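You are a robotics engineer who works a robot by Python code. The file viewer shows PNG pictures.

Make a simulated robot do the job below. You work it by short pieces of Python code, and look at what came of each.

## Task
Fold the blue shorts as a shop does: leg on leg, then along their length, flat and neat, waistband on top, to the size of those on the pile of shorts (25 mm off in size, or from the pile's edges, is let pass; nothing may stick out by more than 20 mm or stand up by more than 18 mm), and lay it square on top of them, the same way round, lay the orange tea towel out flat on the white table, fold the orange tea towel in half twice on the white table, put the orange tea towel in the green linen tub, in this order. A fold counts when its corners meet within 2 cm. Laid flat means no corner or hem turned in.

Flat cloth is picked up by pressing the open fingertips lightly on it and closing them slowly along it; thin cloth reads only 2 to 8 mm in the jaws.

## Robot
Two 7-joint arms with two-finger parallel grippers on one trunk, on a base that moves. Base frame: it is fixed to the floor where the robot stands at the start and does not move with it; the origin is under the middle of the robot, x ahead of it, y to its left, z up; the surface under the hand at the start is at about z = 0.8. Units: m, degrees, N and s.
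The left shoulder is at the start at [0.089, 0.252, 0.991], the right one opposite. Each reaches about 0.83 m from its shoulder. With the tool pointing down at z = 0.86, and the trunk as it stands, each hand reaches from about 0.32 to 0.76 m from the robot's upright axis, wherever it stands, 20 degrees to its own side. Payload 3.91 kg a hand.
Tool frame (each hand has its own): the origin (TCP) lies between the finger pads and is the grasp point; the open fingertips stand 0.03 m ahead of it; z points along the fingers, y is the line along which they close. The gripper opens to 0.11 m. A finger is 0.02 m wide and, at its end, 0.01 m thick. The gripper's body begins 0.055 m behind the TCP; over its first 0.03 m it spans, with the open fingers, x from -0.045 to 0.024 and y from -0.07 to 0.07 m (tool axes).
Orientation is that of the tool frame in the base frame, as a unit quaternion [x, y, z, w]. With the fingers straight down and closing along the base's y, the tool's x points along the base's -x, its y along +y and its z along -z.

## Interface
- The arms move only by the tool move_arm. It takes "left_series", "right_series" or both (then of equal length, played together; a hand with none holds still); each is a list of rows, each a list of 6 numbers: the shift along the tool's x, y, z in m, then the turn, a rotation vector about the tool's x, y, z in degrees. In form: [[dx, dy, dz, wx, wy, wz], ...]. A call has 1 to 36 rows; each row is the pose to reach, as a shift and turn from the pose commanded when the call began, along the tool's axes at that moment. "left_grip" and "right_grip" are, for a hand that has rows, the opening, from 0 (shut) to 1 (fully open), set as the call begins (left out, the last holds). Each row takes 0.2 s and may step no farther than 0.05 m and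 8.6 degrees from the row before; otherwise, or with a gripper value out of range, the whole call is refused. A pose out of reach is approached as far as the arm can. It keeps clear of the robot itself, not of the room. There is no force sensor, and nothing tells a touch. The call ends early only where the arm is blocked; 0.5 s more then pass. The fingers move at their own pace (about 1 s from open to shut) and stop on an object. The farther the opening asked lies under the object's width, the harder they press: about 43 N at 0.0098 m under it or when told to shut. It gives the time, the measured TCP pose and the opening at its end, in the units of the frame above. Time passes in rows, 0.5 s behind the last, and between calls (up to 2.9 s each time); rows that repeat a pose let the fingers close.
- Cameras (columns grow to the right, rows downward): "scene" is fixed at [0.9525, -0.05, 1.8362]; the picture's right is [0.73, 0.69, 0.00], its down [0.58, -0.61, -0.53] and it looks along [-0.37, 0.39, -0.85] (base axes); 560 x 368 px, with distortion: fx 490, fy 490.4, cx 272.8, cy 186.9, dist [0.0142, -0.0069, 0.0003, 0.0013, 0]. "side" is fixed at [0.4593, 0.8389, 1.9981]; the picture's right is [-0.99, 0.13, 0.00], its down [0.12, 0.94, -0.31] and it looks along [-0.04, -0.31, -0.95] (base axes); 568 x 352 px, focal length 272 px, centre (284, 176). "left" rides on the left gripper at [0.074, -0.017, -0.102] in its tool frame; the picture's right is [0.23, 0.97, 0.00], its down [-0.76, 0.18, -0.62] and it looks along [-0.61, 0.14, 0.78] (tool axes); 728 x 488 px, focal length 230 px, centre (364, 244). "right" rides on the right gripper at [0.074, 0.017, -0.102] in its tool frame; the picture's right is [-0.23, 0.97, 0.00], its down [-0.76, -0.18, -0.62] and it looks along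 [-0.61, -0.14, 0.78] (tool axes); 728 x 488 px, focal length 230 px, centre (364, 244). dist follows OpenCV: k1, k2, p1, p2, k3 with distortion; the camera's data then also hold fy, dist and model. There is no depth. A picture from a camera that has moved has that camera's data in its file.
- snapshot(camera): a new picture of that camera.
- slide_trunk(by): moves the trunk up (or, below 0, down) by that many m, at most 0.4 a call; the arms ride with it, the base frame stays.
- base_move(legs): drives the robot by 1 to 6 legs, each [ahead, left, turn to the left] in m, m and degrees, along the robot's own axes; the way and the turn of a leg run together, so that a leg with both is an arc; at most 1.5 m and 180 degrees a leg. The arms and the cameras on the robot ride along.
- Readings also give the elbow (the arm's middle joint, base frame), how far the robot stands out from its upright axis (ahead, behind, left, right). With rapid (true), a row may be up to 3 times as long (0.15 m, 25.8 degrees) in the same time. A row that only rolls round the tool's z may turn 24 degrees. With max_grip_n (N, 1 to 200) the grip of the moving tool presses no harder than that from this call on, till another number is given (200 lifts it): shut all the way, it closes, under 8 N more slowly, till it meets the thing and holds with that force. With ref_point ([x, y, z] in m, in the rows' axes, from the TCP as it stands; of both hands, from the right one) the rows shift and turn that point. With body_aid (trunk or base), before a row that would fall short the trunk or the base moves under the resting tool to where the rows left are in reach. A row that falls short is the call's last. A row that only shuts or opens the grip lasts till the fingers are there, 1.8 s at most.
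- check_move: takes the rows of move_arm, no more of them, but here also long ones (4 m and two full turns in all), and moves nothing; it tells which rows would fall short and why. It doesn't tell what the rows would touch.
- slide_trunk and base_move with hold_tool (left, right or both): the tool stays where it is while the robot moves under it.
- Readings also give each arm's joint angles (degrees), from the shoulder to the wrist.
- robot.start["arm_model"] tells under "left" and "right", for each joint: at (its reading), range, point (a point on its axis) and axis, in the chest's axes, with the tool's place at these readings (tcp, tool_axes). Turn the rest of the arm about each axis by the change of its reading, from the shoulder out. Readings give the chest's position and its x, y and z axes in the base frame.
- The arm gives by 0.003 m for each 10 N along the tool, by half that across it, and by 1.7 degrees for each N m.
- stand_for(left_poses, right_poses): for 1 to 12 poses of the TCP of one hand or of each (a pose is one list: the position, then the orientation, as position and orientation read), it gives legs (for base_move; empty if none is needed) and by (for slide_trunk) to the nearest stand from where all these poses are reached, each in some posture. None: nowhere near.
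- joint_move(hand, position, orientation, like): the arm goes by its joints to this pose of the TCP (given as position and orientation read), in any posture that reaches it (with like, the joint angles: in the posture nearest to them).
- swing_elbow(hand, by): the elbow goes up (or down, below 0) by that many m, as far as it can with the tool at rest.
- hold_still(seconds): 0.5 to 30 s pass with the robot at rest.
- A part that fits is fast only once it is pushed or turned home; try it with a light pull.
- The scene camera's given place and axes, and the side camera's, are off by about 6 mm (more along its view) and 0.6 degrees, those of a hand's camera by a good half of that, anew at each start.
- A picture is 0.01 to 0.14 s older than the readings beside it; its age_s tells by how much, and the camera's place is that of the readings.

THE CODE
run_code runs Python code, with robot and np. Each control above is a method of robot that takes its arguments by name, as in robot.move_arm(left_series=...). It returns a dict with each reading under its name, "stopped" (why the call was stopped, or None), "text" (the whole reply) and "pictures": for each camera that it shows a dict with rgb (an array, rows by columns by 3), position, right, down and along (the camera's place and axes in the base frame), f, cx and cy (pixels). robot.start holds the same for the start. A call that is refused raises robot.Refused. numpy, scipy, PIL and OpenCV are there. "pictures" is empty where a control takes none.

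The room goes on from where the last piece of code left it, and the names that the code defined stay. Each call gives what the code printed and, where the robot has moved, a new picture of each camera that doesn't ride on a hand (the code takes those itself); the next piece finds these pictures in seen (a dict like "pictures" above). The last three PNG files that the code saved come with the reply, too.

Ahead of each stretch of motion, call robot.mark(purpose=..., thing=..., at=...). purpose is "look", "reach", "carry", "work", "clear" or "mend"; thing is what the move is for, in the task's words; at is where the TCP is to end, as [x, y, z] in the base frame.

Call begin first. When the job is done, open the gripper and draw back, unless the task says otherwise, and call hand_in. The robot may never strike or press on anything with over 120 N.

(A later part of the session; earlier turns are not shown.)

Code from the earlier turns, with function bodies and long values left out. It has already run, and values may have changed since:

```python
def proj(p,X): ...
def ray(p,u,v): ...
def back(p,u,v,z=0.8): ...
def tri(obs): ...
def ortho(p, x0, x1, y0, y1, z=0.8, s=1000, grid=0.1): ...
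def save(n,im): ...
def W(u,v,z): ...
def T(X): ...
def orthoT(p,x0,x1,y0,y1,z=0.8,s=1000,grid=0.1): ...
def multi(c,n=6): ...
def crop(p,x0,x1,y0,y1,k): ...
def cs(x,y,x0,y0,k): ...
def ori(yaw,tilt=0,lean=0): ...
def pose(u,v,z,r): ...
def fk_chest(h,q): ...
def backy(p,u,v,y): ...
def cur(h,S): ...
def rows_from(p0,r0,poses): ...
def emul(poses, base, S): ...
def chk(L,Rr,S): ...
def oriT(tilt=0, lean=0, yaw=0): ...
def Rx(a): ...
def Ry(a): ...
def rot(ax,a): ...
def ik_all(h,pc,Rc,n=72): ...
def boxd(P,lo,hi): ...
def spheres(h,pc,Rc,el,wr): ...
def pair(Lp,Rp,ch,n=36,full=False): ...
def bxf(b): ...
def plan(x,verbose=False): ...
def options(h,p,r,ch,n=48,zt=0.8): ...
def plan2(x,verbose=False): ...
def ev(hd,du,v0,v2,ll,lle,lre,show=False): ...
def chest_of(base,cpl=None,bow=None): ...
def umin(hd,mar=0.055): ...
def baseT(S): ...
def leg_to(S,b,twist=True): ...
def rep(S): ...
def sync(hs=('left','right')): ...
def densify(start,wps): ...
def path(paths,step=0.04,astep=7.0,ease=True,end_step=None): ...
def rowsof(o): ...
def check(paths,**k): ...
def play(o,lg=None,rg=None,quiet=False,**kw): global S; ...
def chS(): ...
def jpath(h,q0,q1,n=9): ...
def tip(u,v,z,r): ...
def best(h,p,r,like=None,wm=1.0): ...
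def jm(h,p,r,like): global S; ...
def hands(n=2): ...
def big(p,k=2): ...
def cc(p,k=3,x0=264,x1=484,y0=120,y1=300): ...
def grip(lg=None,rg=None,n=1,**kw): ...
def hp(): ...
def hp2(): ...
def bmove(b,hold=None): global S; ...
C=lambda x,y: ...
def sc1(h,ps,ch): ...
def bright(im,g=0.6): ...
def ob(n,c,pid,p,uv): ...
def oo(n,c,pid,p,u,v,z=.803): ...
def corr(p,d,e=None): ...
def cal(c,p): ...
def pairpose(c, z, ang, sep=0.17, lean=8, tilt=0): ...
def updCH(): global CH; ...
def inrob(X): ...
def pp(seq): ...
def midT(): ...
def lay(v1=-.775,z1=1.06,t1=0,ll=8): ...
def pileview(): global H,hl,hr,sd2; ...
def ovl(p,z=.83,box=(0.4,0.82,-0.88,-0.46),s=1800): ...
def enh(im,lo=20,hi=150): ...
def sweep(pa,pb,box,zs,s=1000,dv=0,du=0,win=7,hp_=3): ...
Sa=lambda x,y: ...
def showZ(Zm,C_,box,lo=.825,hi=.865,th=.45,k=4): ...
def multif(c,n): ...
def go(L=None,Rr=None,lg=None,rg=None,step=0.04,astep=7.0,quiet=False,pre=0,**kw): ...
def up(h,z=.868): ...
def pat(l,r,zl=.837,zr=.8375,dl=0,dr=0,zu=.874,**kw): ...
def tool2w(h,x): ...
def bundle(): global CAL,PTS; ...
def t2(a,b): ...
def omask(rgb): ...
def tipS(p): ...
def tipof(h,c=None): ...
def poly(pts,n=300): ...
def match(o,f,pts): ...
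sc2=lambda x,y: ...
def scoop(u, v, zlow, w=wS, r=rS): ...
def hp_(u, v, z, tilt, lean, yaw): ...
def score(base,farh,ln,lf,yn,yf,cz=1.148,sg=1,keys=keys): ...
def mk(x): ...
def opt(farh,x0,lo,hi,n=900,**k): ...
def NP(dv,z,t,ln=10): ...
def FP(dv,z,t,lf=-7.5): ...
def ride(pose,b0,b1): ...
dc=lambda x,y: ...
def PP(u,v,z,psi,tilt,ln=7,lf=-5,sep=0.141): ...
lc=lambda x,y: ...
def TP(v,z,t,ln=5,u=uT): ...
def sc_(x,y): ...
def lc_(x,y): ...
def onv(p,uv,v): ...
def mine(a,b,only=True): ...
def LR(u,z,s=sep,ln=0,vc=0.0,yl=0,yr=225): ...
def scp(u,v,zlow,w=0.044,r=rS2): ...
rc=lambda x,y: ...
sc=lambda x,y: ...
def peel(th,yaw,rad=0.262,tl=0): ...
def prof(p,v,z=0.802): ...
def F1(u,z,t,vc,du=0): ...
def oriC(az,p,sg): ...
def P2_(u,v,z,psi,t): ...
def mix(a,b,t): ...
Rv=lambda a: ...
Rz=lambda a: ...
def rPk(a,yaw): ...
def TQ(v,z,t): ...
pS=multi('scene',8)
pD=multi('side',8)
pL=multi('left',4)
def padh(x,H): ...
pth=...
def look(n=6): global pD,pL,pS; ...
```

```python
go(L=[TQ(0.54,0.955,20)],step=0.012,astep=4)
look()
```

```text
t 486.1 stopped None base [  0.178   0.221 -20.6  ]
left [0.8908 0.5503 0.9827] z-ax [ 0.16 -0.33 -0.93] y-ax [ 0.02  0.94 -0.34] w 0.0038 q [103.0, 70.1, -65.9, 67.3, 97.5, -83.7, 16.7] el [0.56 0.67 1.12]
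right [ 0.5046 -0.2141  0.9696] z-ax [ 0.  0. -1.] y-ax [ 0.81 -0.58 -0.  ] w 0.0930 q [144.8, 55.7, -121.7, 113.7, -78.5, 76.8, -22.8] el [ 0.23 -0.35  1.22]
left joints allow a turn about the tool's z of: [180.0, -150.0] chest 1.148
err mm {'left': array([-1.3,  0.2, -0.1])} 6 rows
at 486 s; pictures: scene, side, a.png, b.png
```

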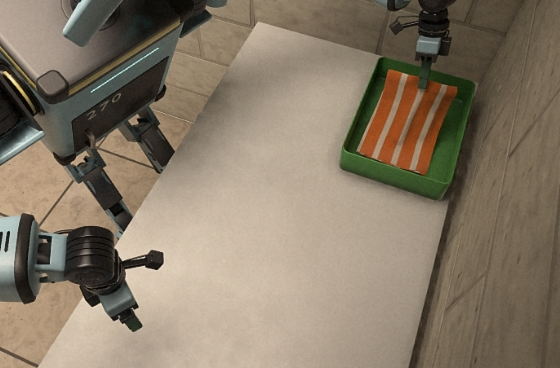

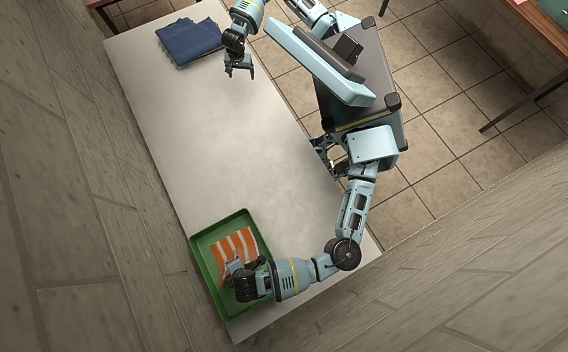

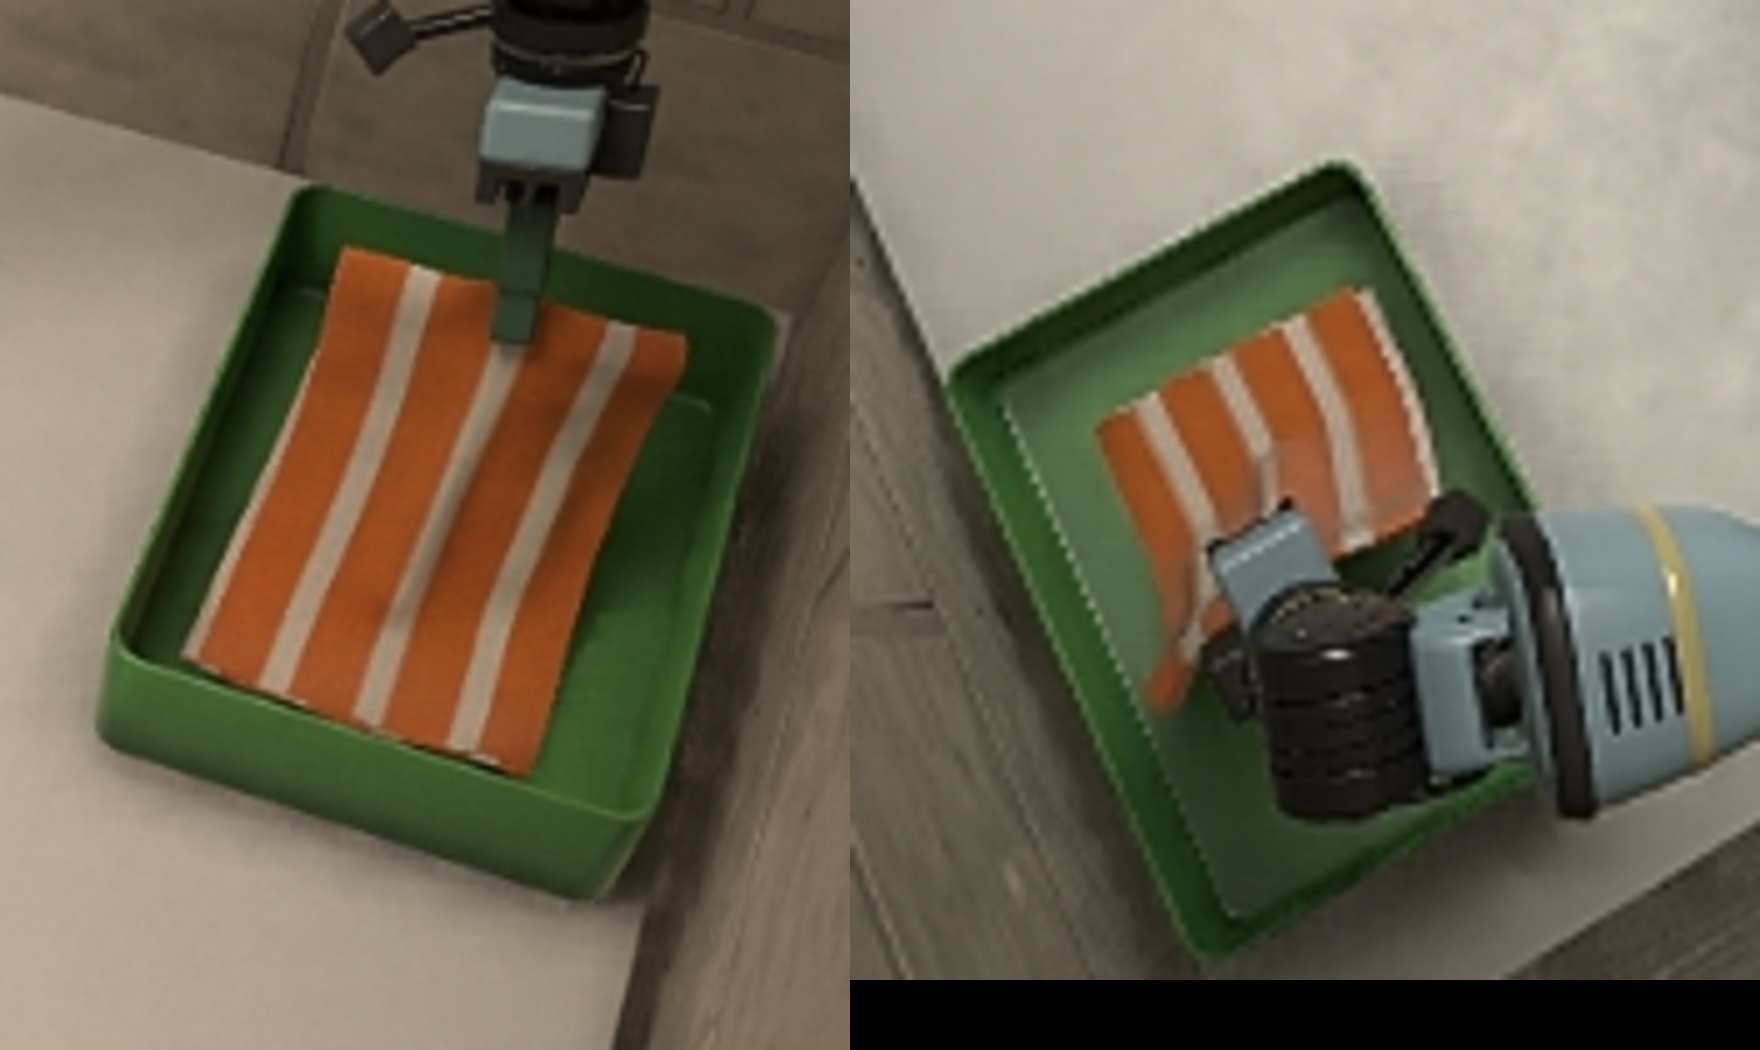

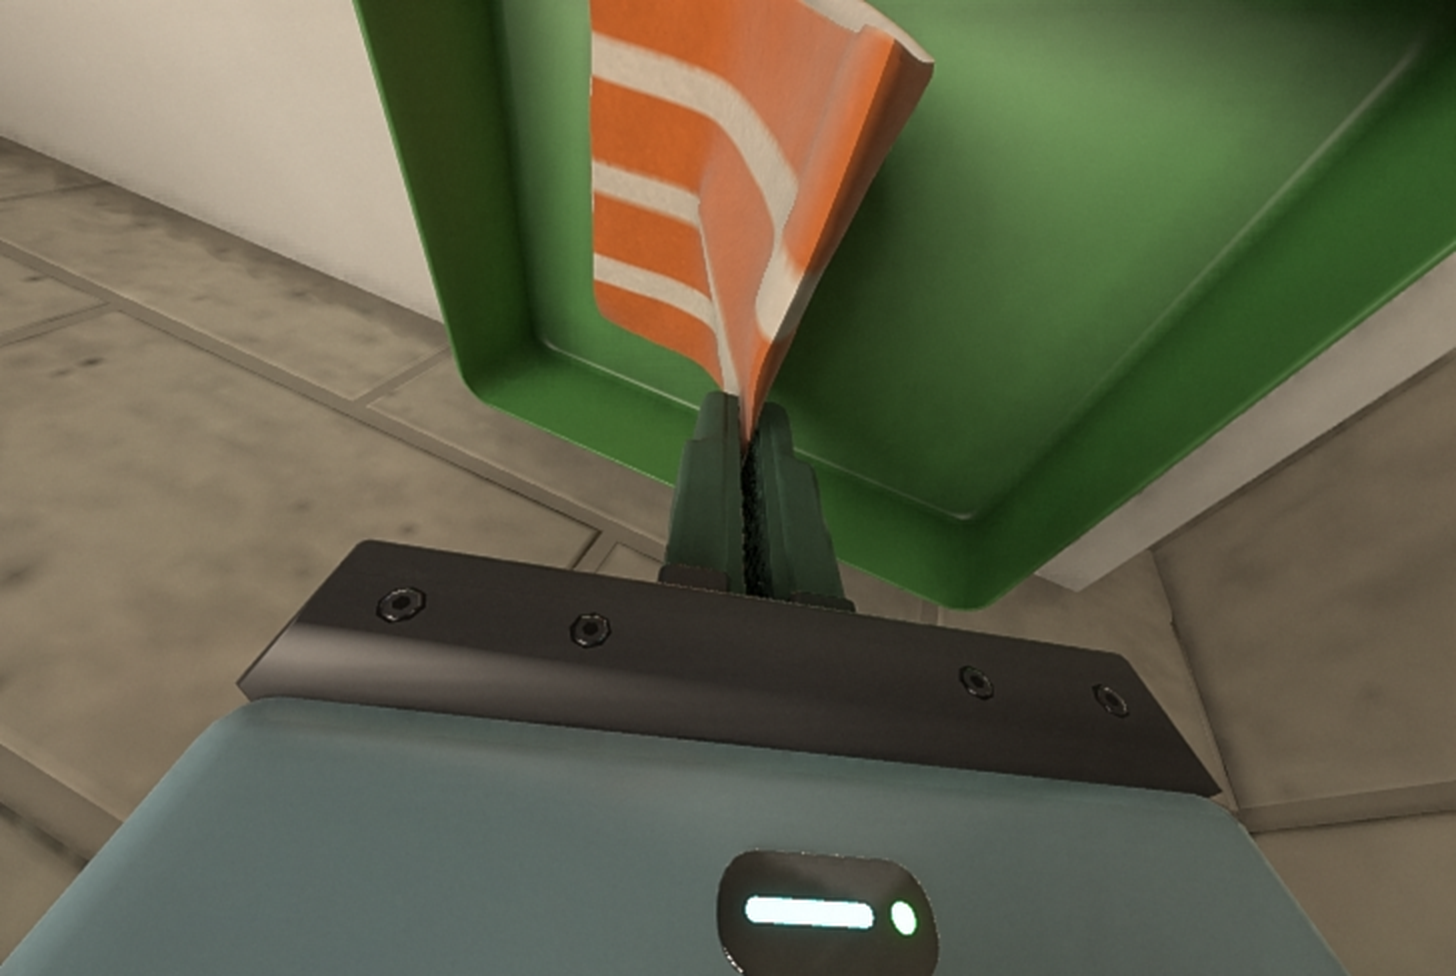

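```python
o1=orthoT(cal('scene',pS),0.74,1.06,0.30,0.72,0.808,2000,0.02)
o2=orthoT(cal('side',pD),0.74,1.06,0.30,0.72,0.808,2000,0.02)
o3=orthoT(cal('left',pL),0.74,1.06,0.30,0.72,0.808,2000,0.02)
save('a.png',np.hstack([np.array(o1),np.array(o2)])); save('b.png',np.array(o3))
```

```text
at 486 s; pictures: a.png, b.png
```

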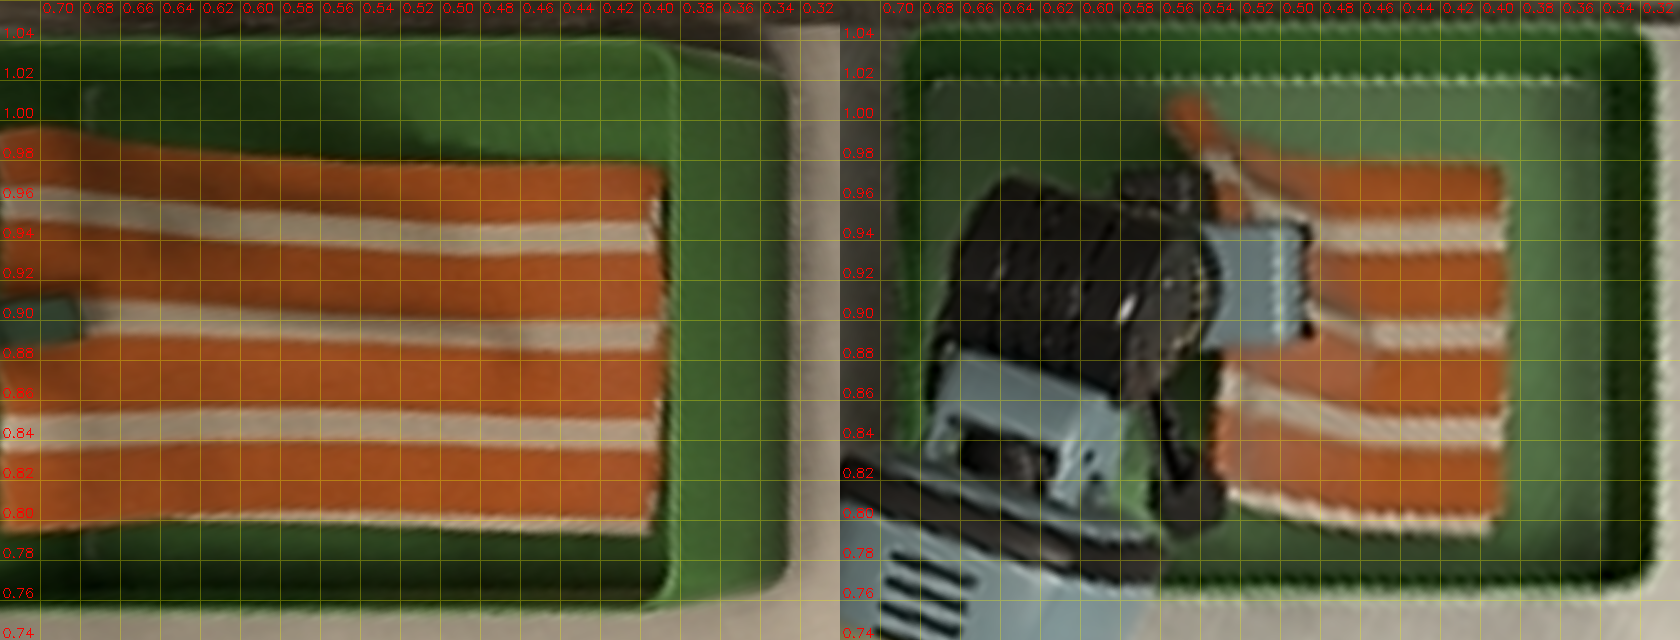

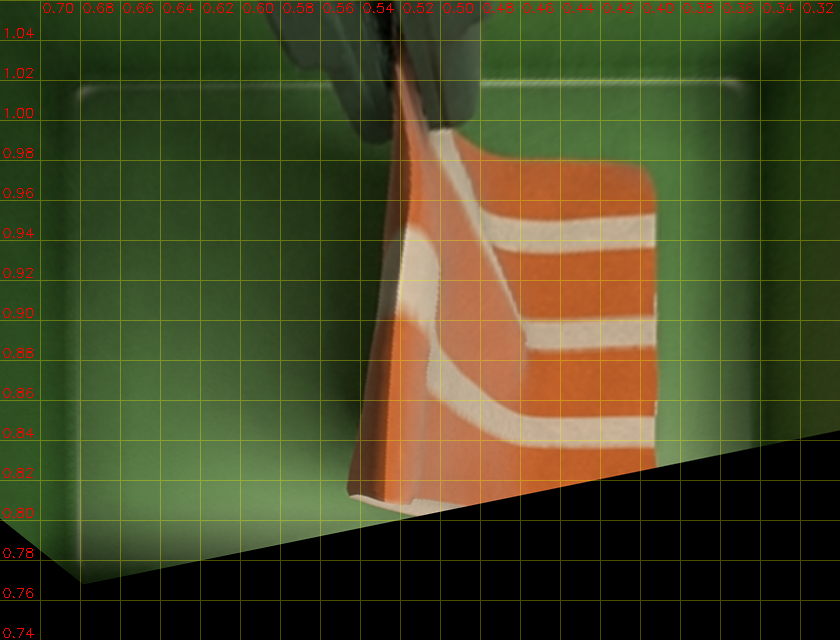

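```python
robot.mark(purpose="carry", thing="orange tea towel", at=[float(x) for x in TQ(0.612,0.829,8)[0]])
go(L=[TQ(0.573,0.91,18),TQ(0.598,0.865,14),TQ(0.612,0.829,8)],step=0.018,astep=4)
look()
```

```text
t 488.6 stopped None base [  0.178   0.221 -20.6  ]
left [0.8912 0.6165 0.8586] z-ax [ 0.16 -0.14 -0.98] y-ax [ 0.03  0.99 -0.13] w 0.0038 q [90.8, 69.2, -69.0, 60.6, 90.1, -72.1, 8.2] el [0.56 0.67 1.09]
right [ 0.5047 -0.2141  0.9697] z-ax [ 0.  0. -1.] y-ax [ 0.81 -0.58 -0.  ] w 0.0930 q [144.8, 55.7, -121.7, 113.7, -78.5, 76.8, -22.8] el [ 0.23 -0.35  1.22]
left joints allow a turn about the tool's z of: [180.0, -160.0] chest 1.1479
err mm {'left': array([-0.8,  0.3,  0.3])} 9 rows
at 489 s; pictures: scene, side, a.png, b.png
```

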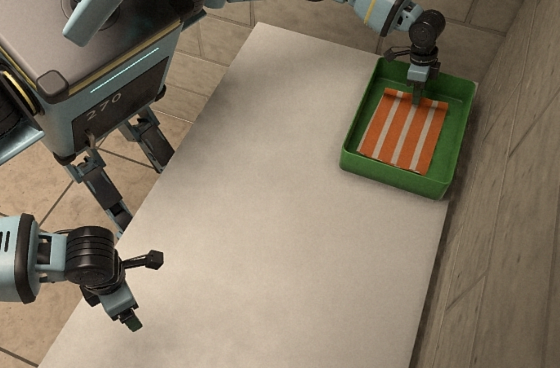

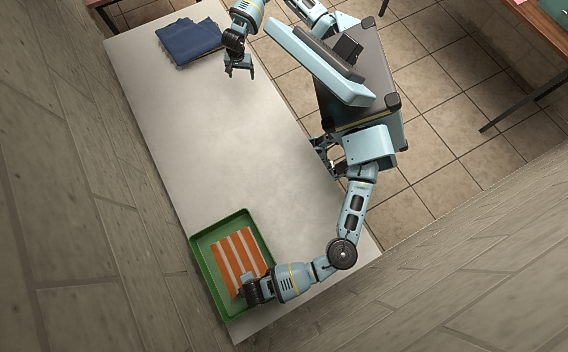

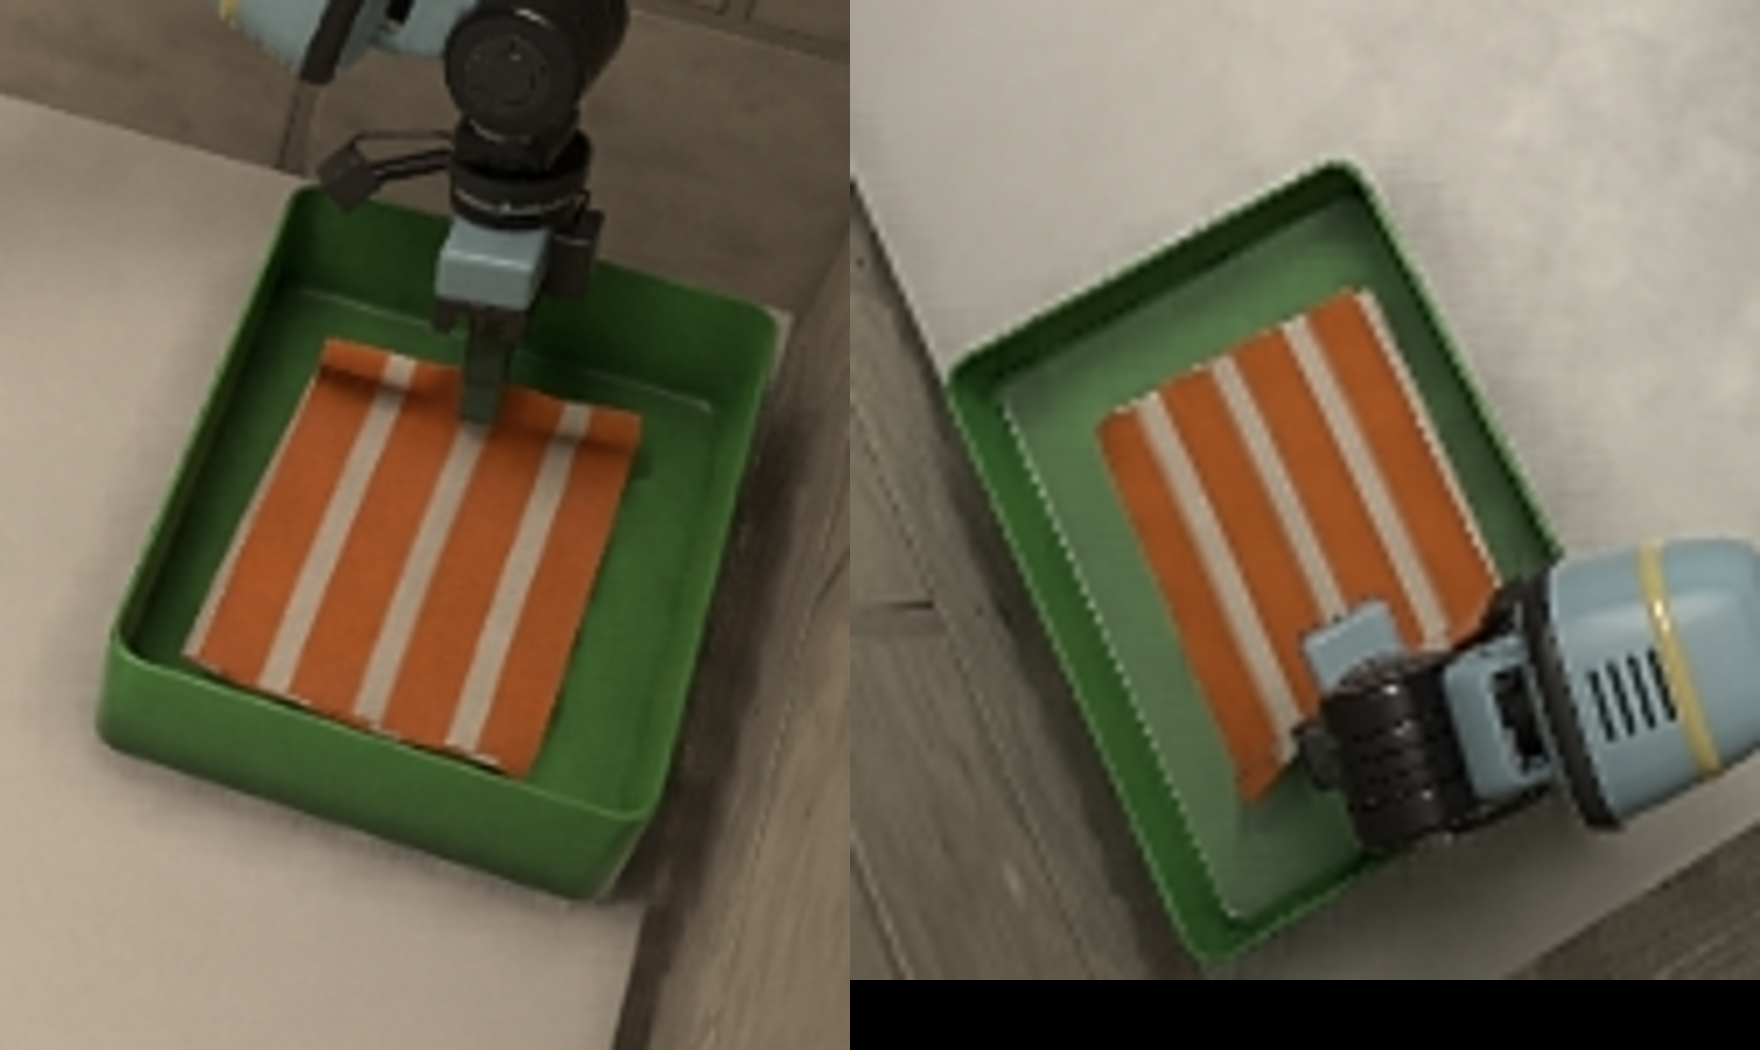

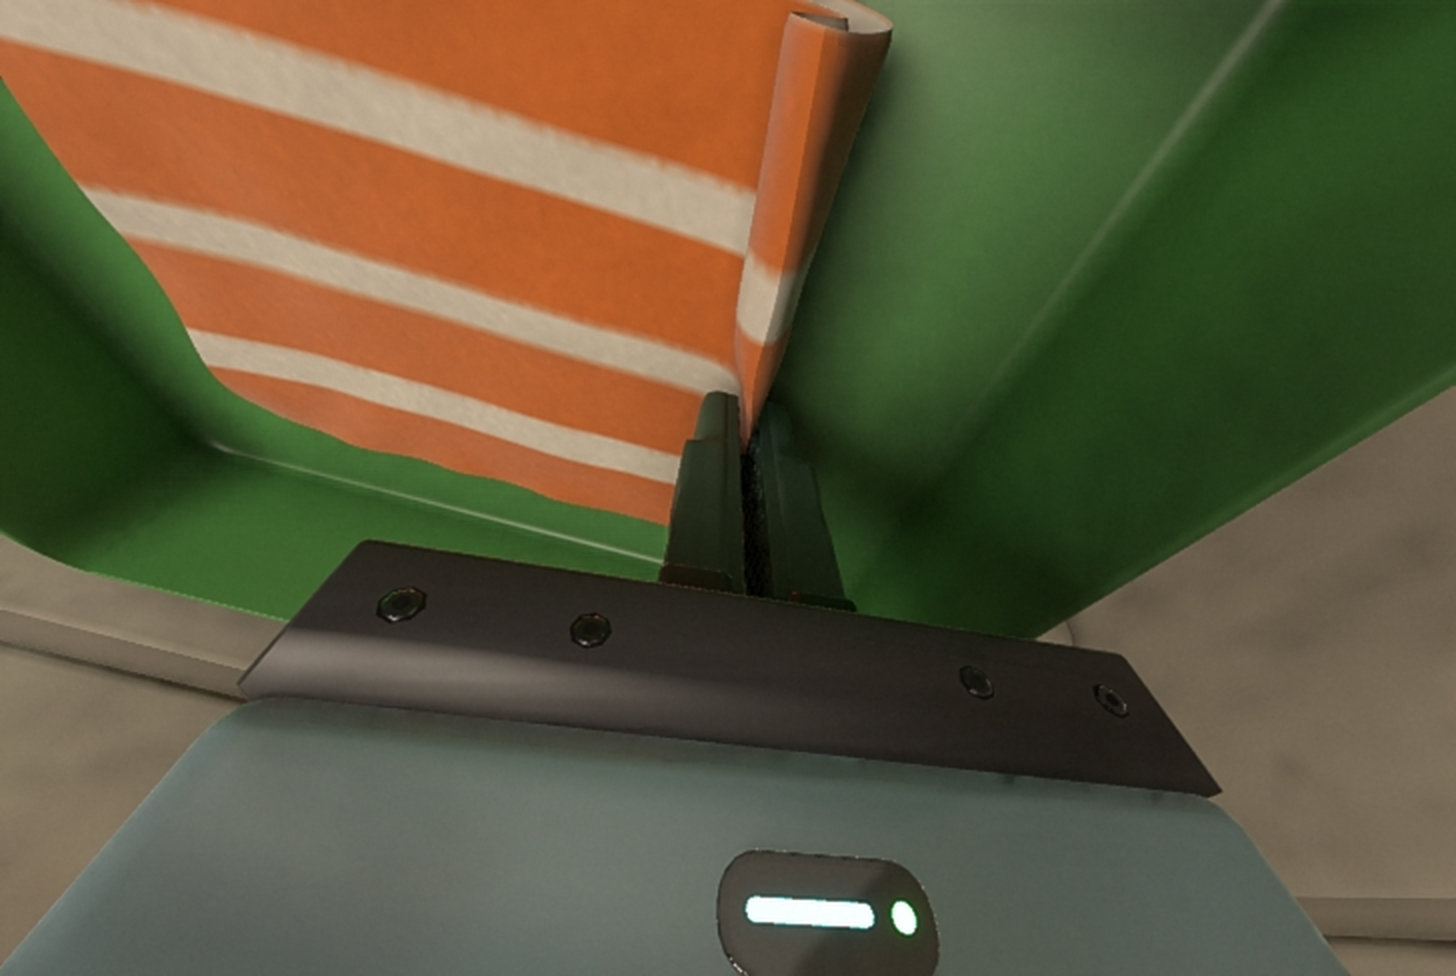

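```python
robot.mark(purpose="clear", thing="orange tea towel", at=[float(x) for x in TQ(0.628,0.829,4)[0]])
go(L=[TQ(0.628,0.829,4)],lg=0.25,step=0.006,astep=2)
look()
```

```text
t 489.9 stopped None base [  0.178   0.221 -20.6  ]
left [0.8906 0.6303 0.8584] z-ax [ 0.16 -0.07 -0.98] y-ax [ 0.03  1.   -0.07] w 0.0278 q [91.3, 69.5, -69.7, 60.7, 86.6, -72.7, 8.8] el [0.55 0.67 1.09]
right [ 0.5048 -0.2141  0.9696] z-ax [ 0.  0. -1.] y-ax [ 0.81 -0.58 -0.  ] w 0.0930 q [144.8, 55.7, -121.7, 113.7, -78.5, 76.8, -22.8] el [ 0.23 -0.35  1.22]
left joints allow a turn about the tool's z of: [180.0, -160.0] chest 1.1479
err mm {'left': array([-1.5,  0.2, -0.1])} 4 rows
at 490 s; pictures: scene, side, a.png, b.png
```

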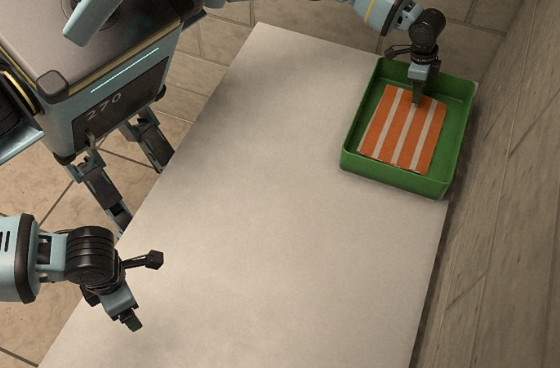

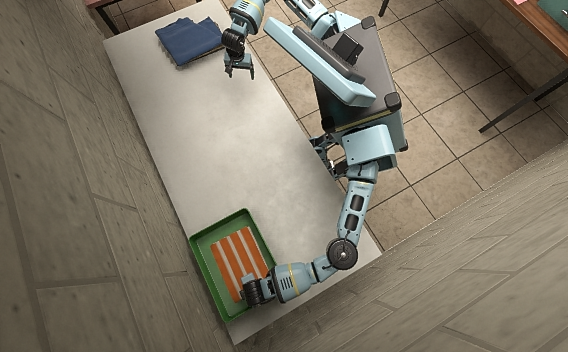

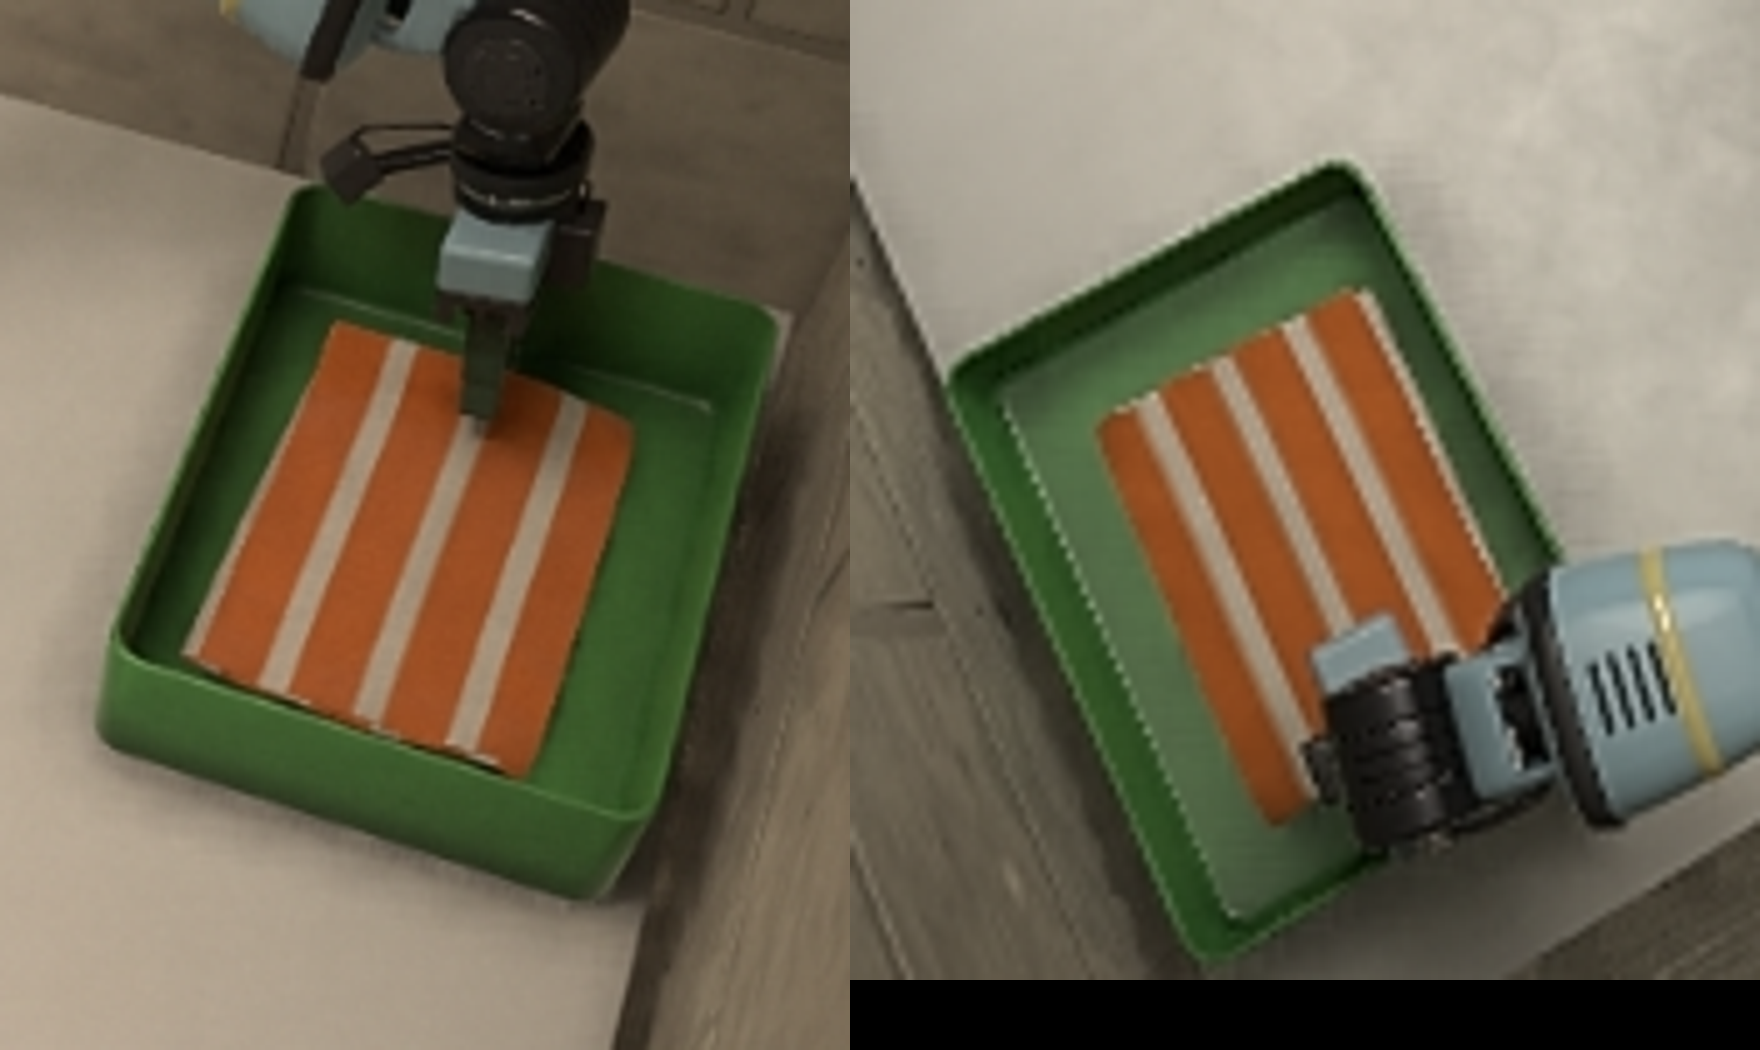

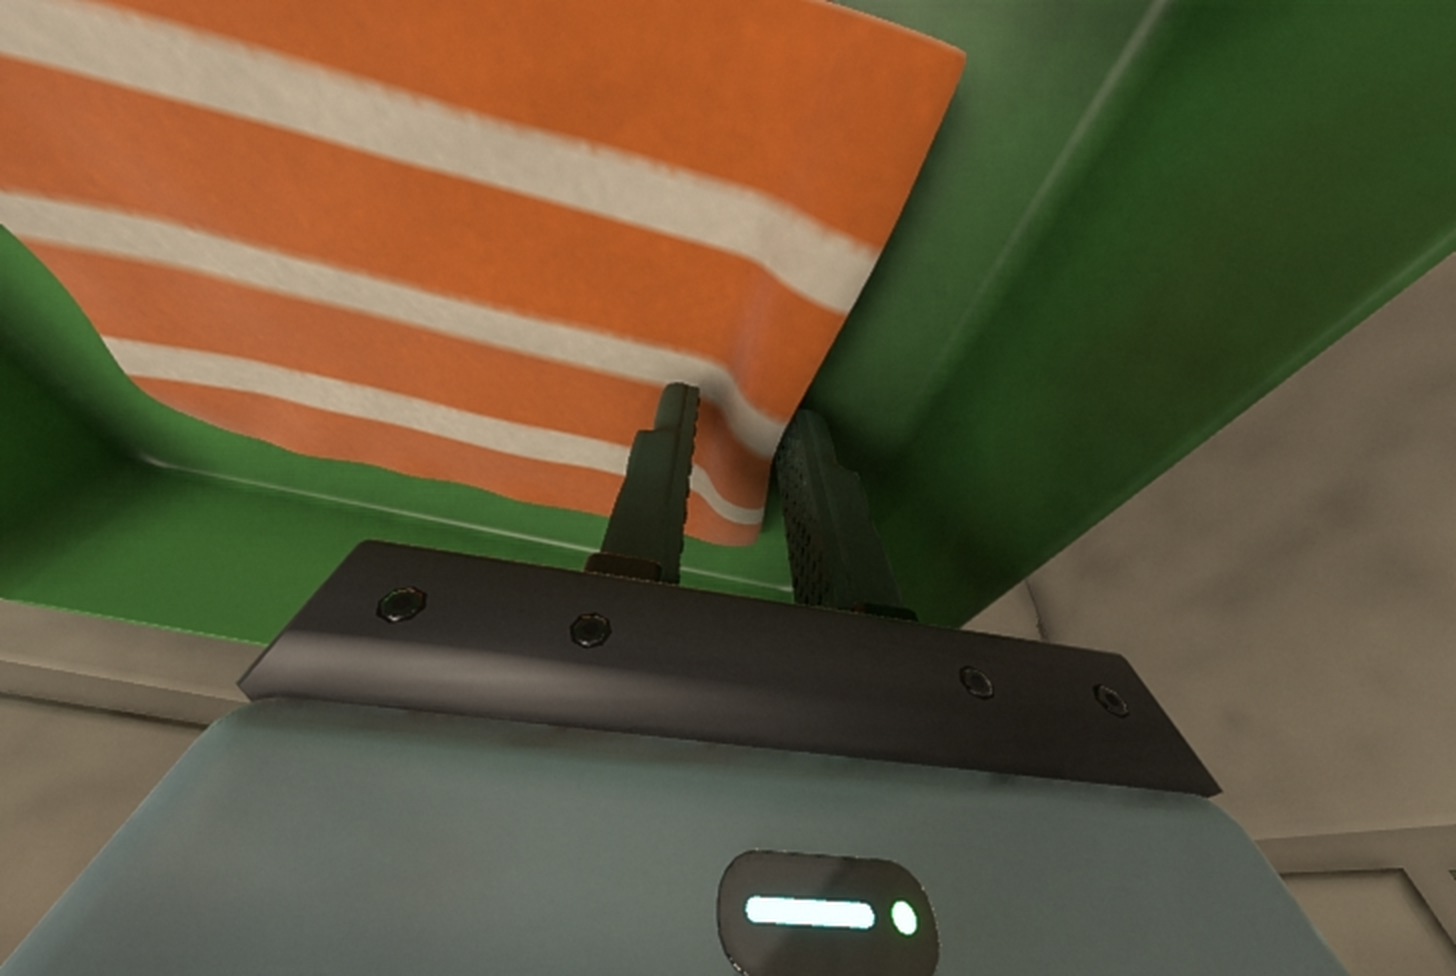

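```python
robot.mark(purpose="clear", thing="orange tea towel", at=[float(x) for x in TQ(0.60,0.95,0)[0]])
go(L=[TQ(0.634,0.84,3),TQ(0.634,0.875,2),TQ(0.62,0.92,1),TQ(0.60,0.95,0)],step=0.02,astep=3)
look()
```

```text
t 492.0 stopped None base [  0.178   0.221 -20.6  ]
left [0.8907 0.5996 0.9804] z-ax [ 0.16 -0.   -0.99] y-ax [0.03 1.   0.  ] w 0.0278 q [105.9, 69.7, -68.8, 68.9, 79.7, -90.1, 16.5] el [0.56 0.67 1.12]
right [ 0.5047 -0.2141  0.9696] z-ax [ 0.  0. -1.] y-ax [ 0.81 -0.58 -0.  ] w 0.0930 q [144.8, 55.7, -121.7, 113.7, -78.5, 76.8, -22.7] el [ 0.23 -0.35  1.22]
left joints allow a turn about the tool's z of: [180.0, -150.0] chest 1.1479
err mm {'left': array([-1.3, -0.4,  0.8])} 8 rows
at 492 s; pictures: scene, side, a.png, b.png
```

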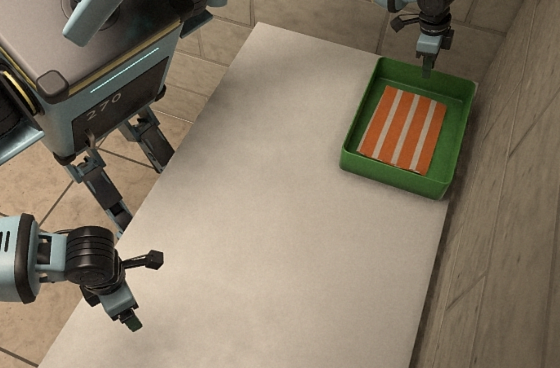

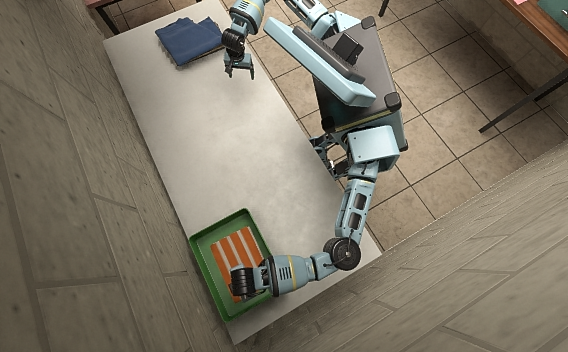

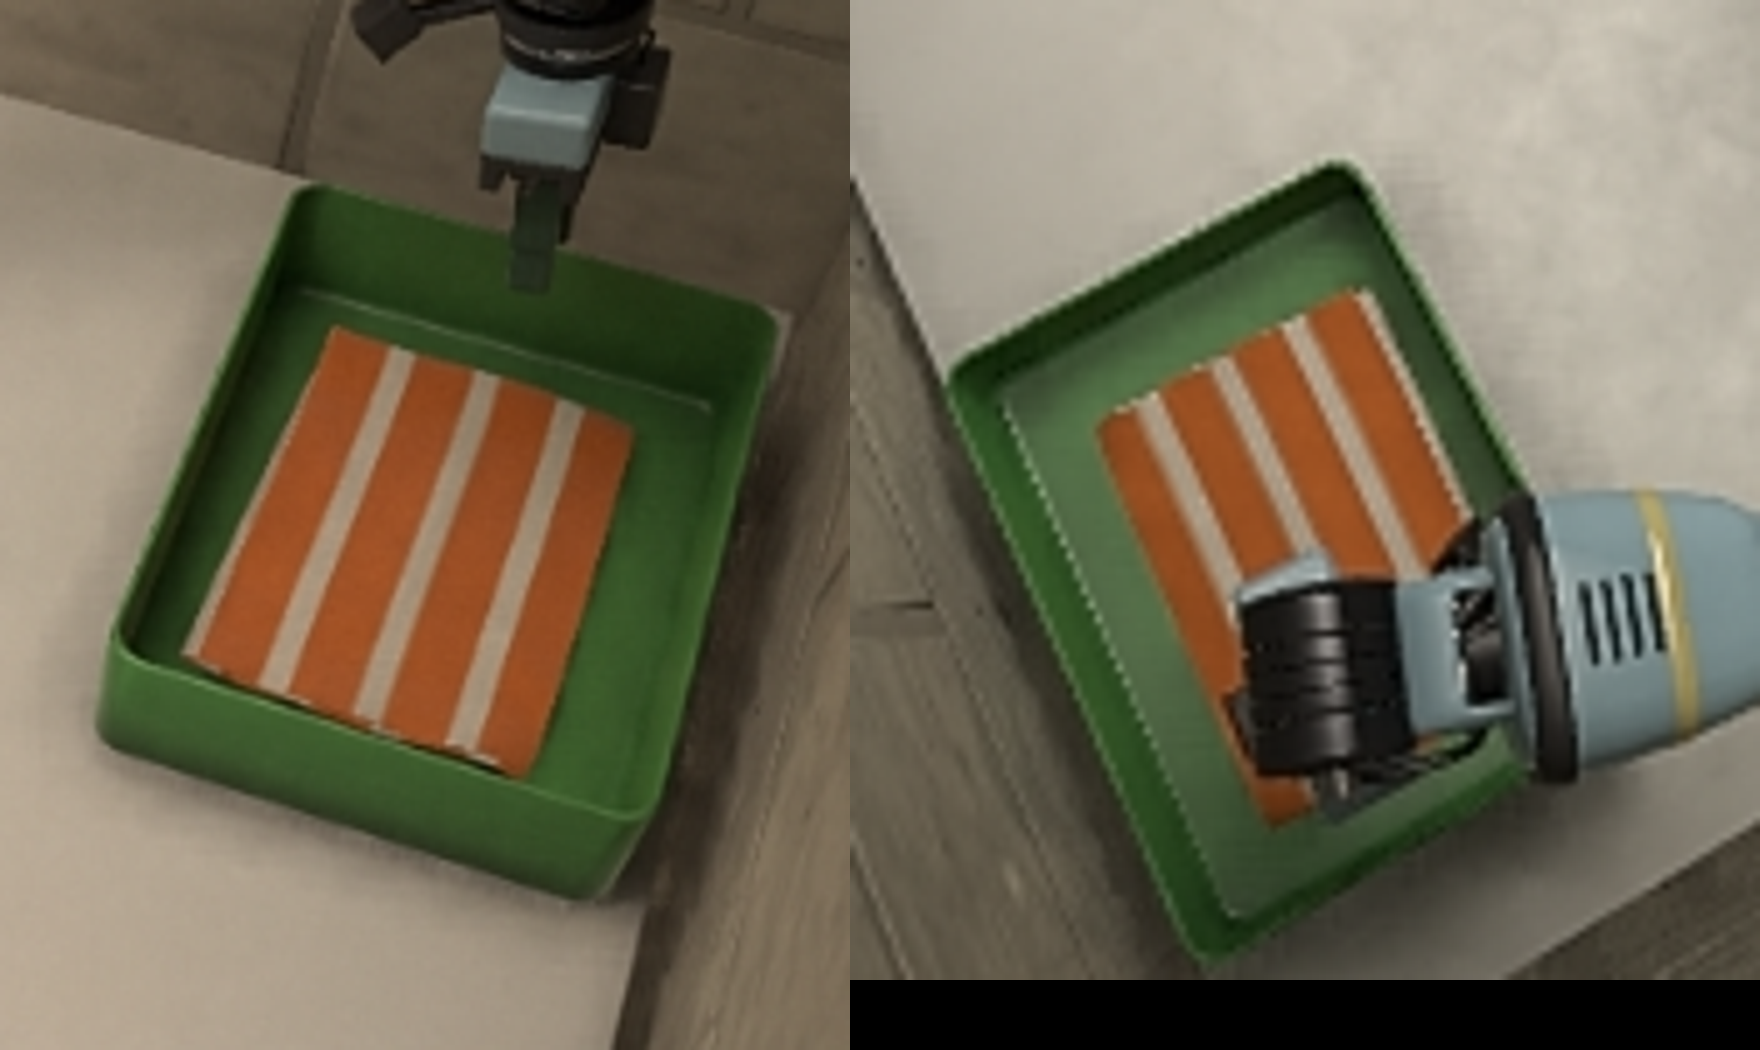

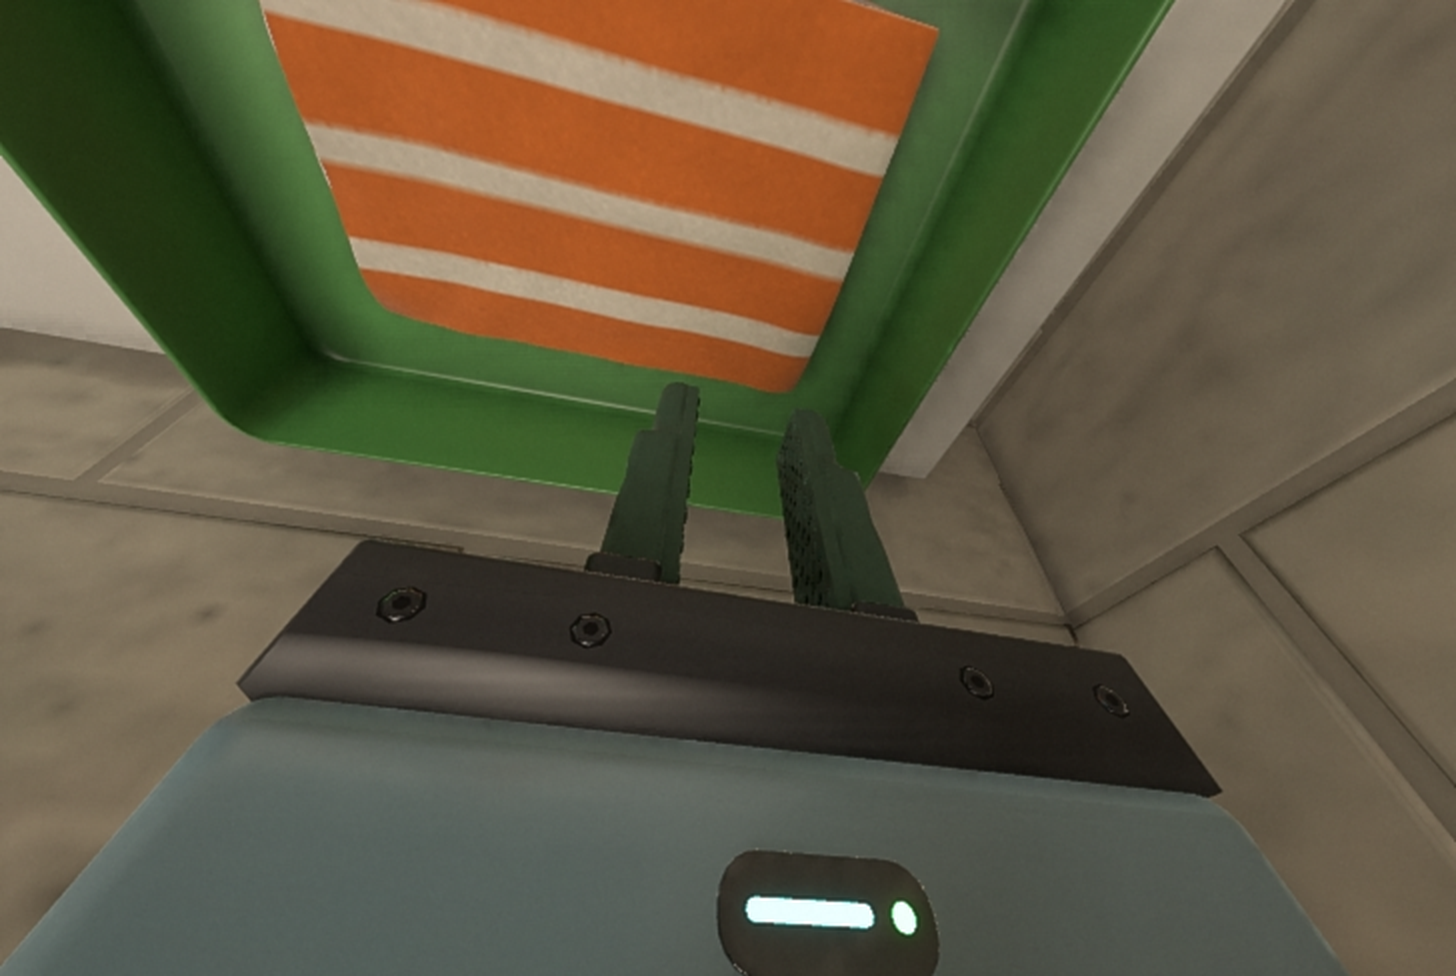

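```python
r0=TQ(0.60,0.95,0)[1]
end=tip(0.64,0.33,0.985,r0)
robot.mark(purpose="clear", thing="orange tea towel", at=[float(x) for x in end[0]])
check({'left':[tip(0.80,0.47,0.97,r0),end]})
go(L=[tip(0.80,0.47,0.97,r0)],lg=1.0,step=0.035)
look()
pL1=pL
o1=orthoT(cal('scene',pS),0.74,1.06,0.30,0.72,0.808,2000,0.02)
o3=orthoT(cal('left',pL),0.74,1.06,0.30,0.72,0.808,2000,0.02)
save('c.png',np.hstack([np.array(o1),np.array(o3)]))
```

```text
11 every row is in reach
t 493.6 stopped None base [  0.178   0.221 -20.6  ]
left [0.7939 0.4694 1.0002] z-ax [ 0.17  0.   -0.99] y-ax [0.03 1.   0.01] w 0.1100 q [106.7, 73.3, -69.5, 103.9, 82.2, -95.4, 47.8] el [0.55 0.68 1.13]
right [ 0.5048 -0.2141  0.9697] z-ax [ 0.  0. -1.] y-ax [ 0.81 -0.58 -0.  ] w 0.0930 q [145.0, 55.7, -121.6, 113.7, -78.4, 76.9, -22.7] el [ 0.23 -0.35  1.22]
left joints allow a turn about the tool's z of: [220.0, -120.0] chest 1.1472
err mm {'left': array([-1.2, -0.6,  0.6])} 6 rows
at 494 s; pictures: scene, side, a.png, b.png, c.png
```

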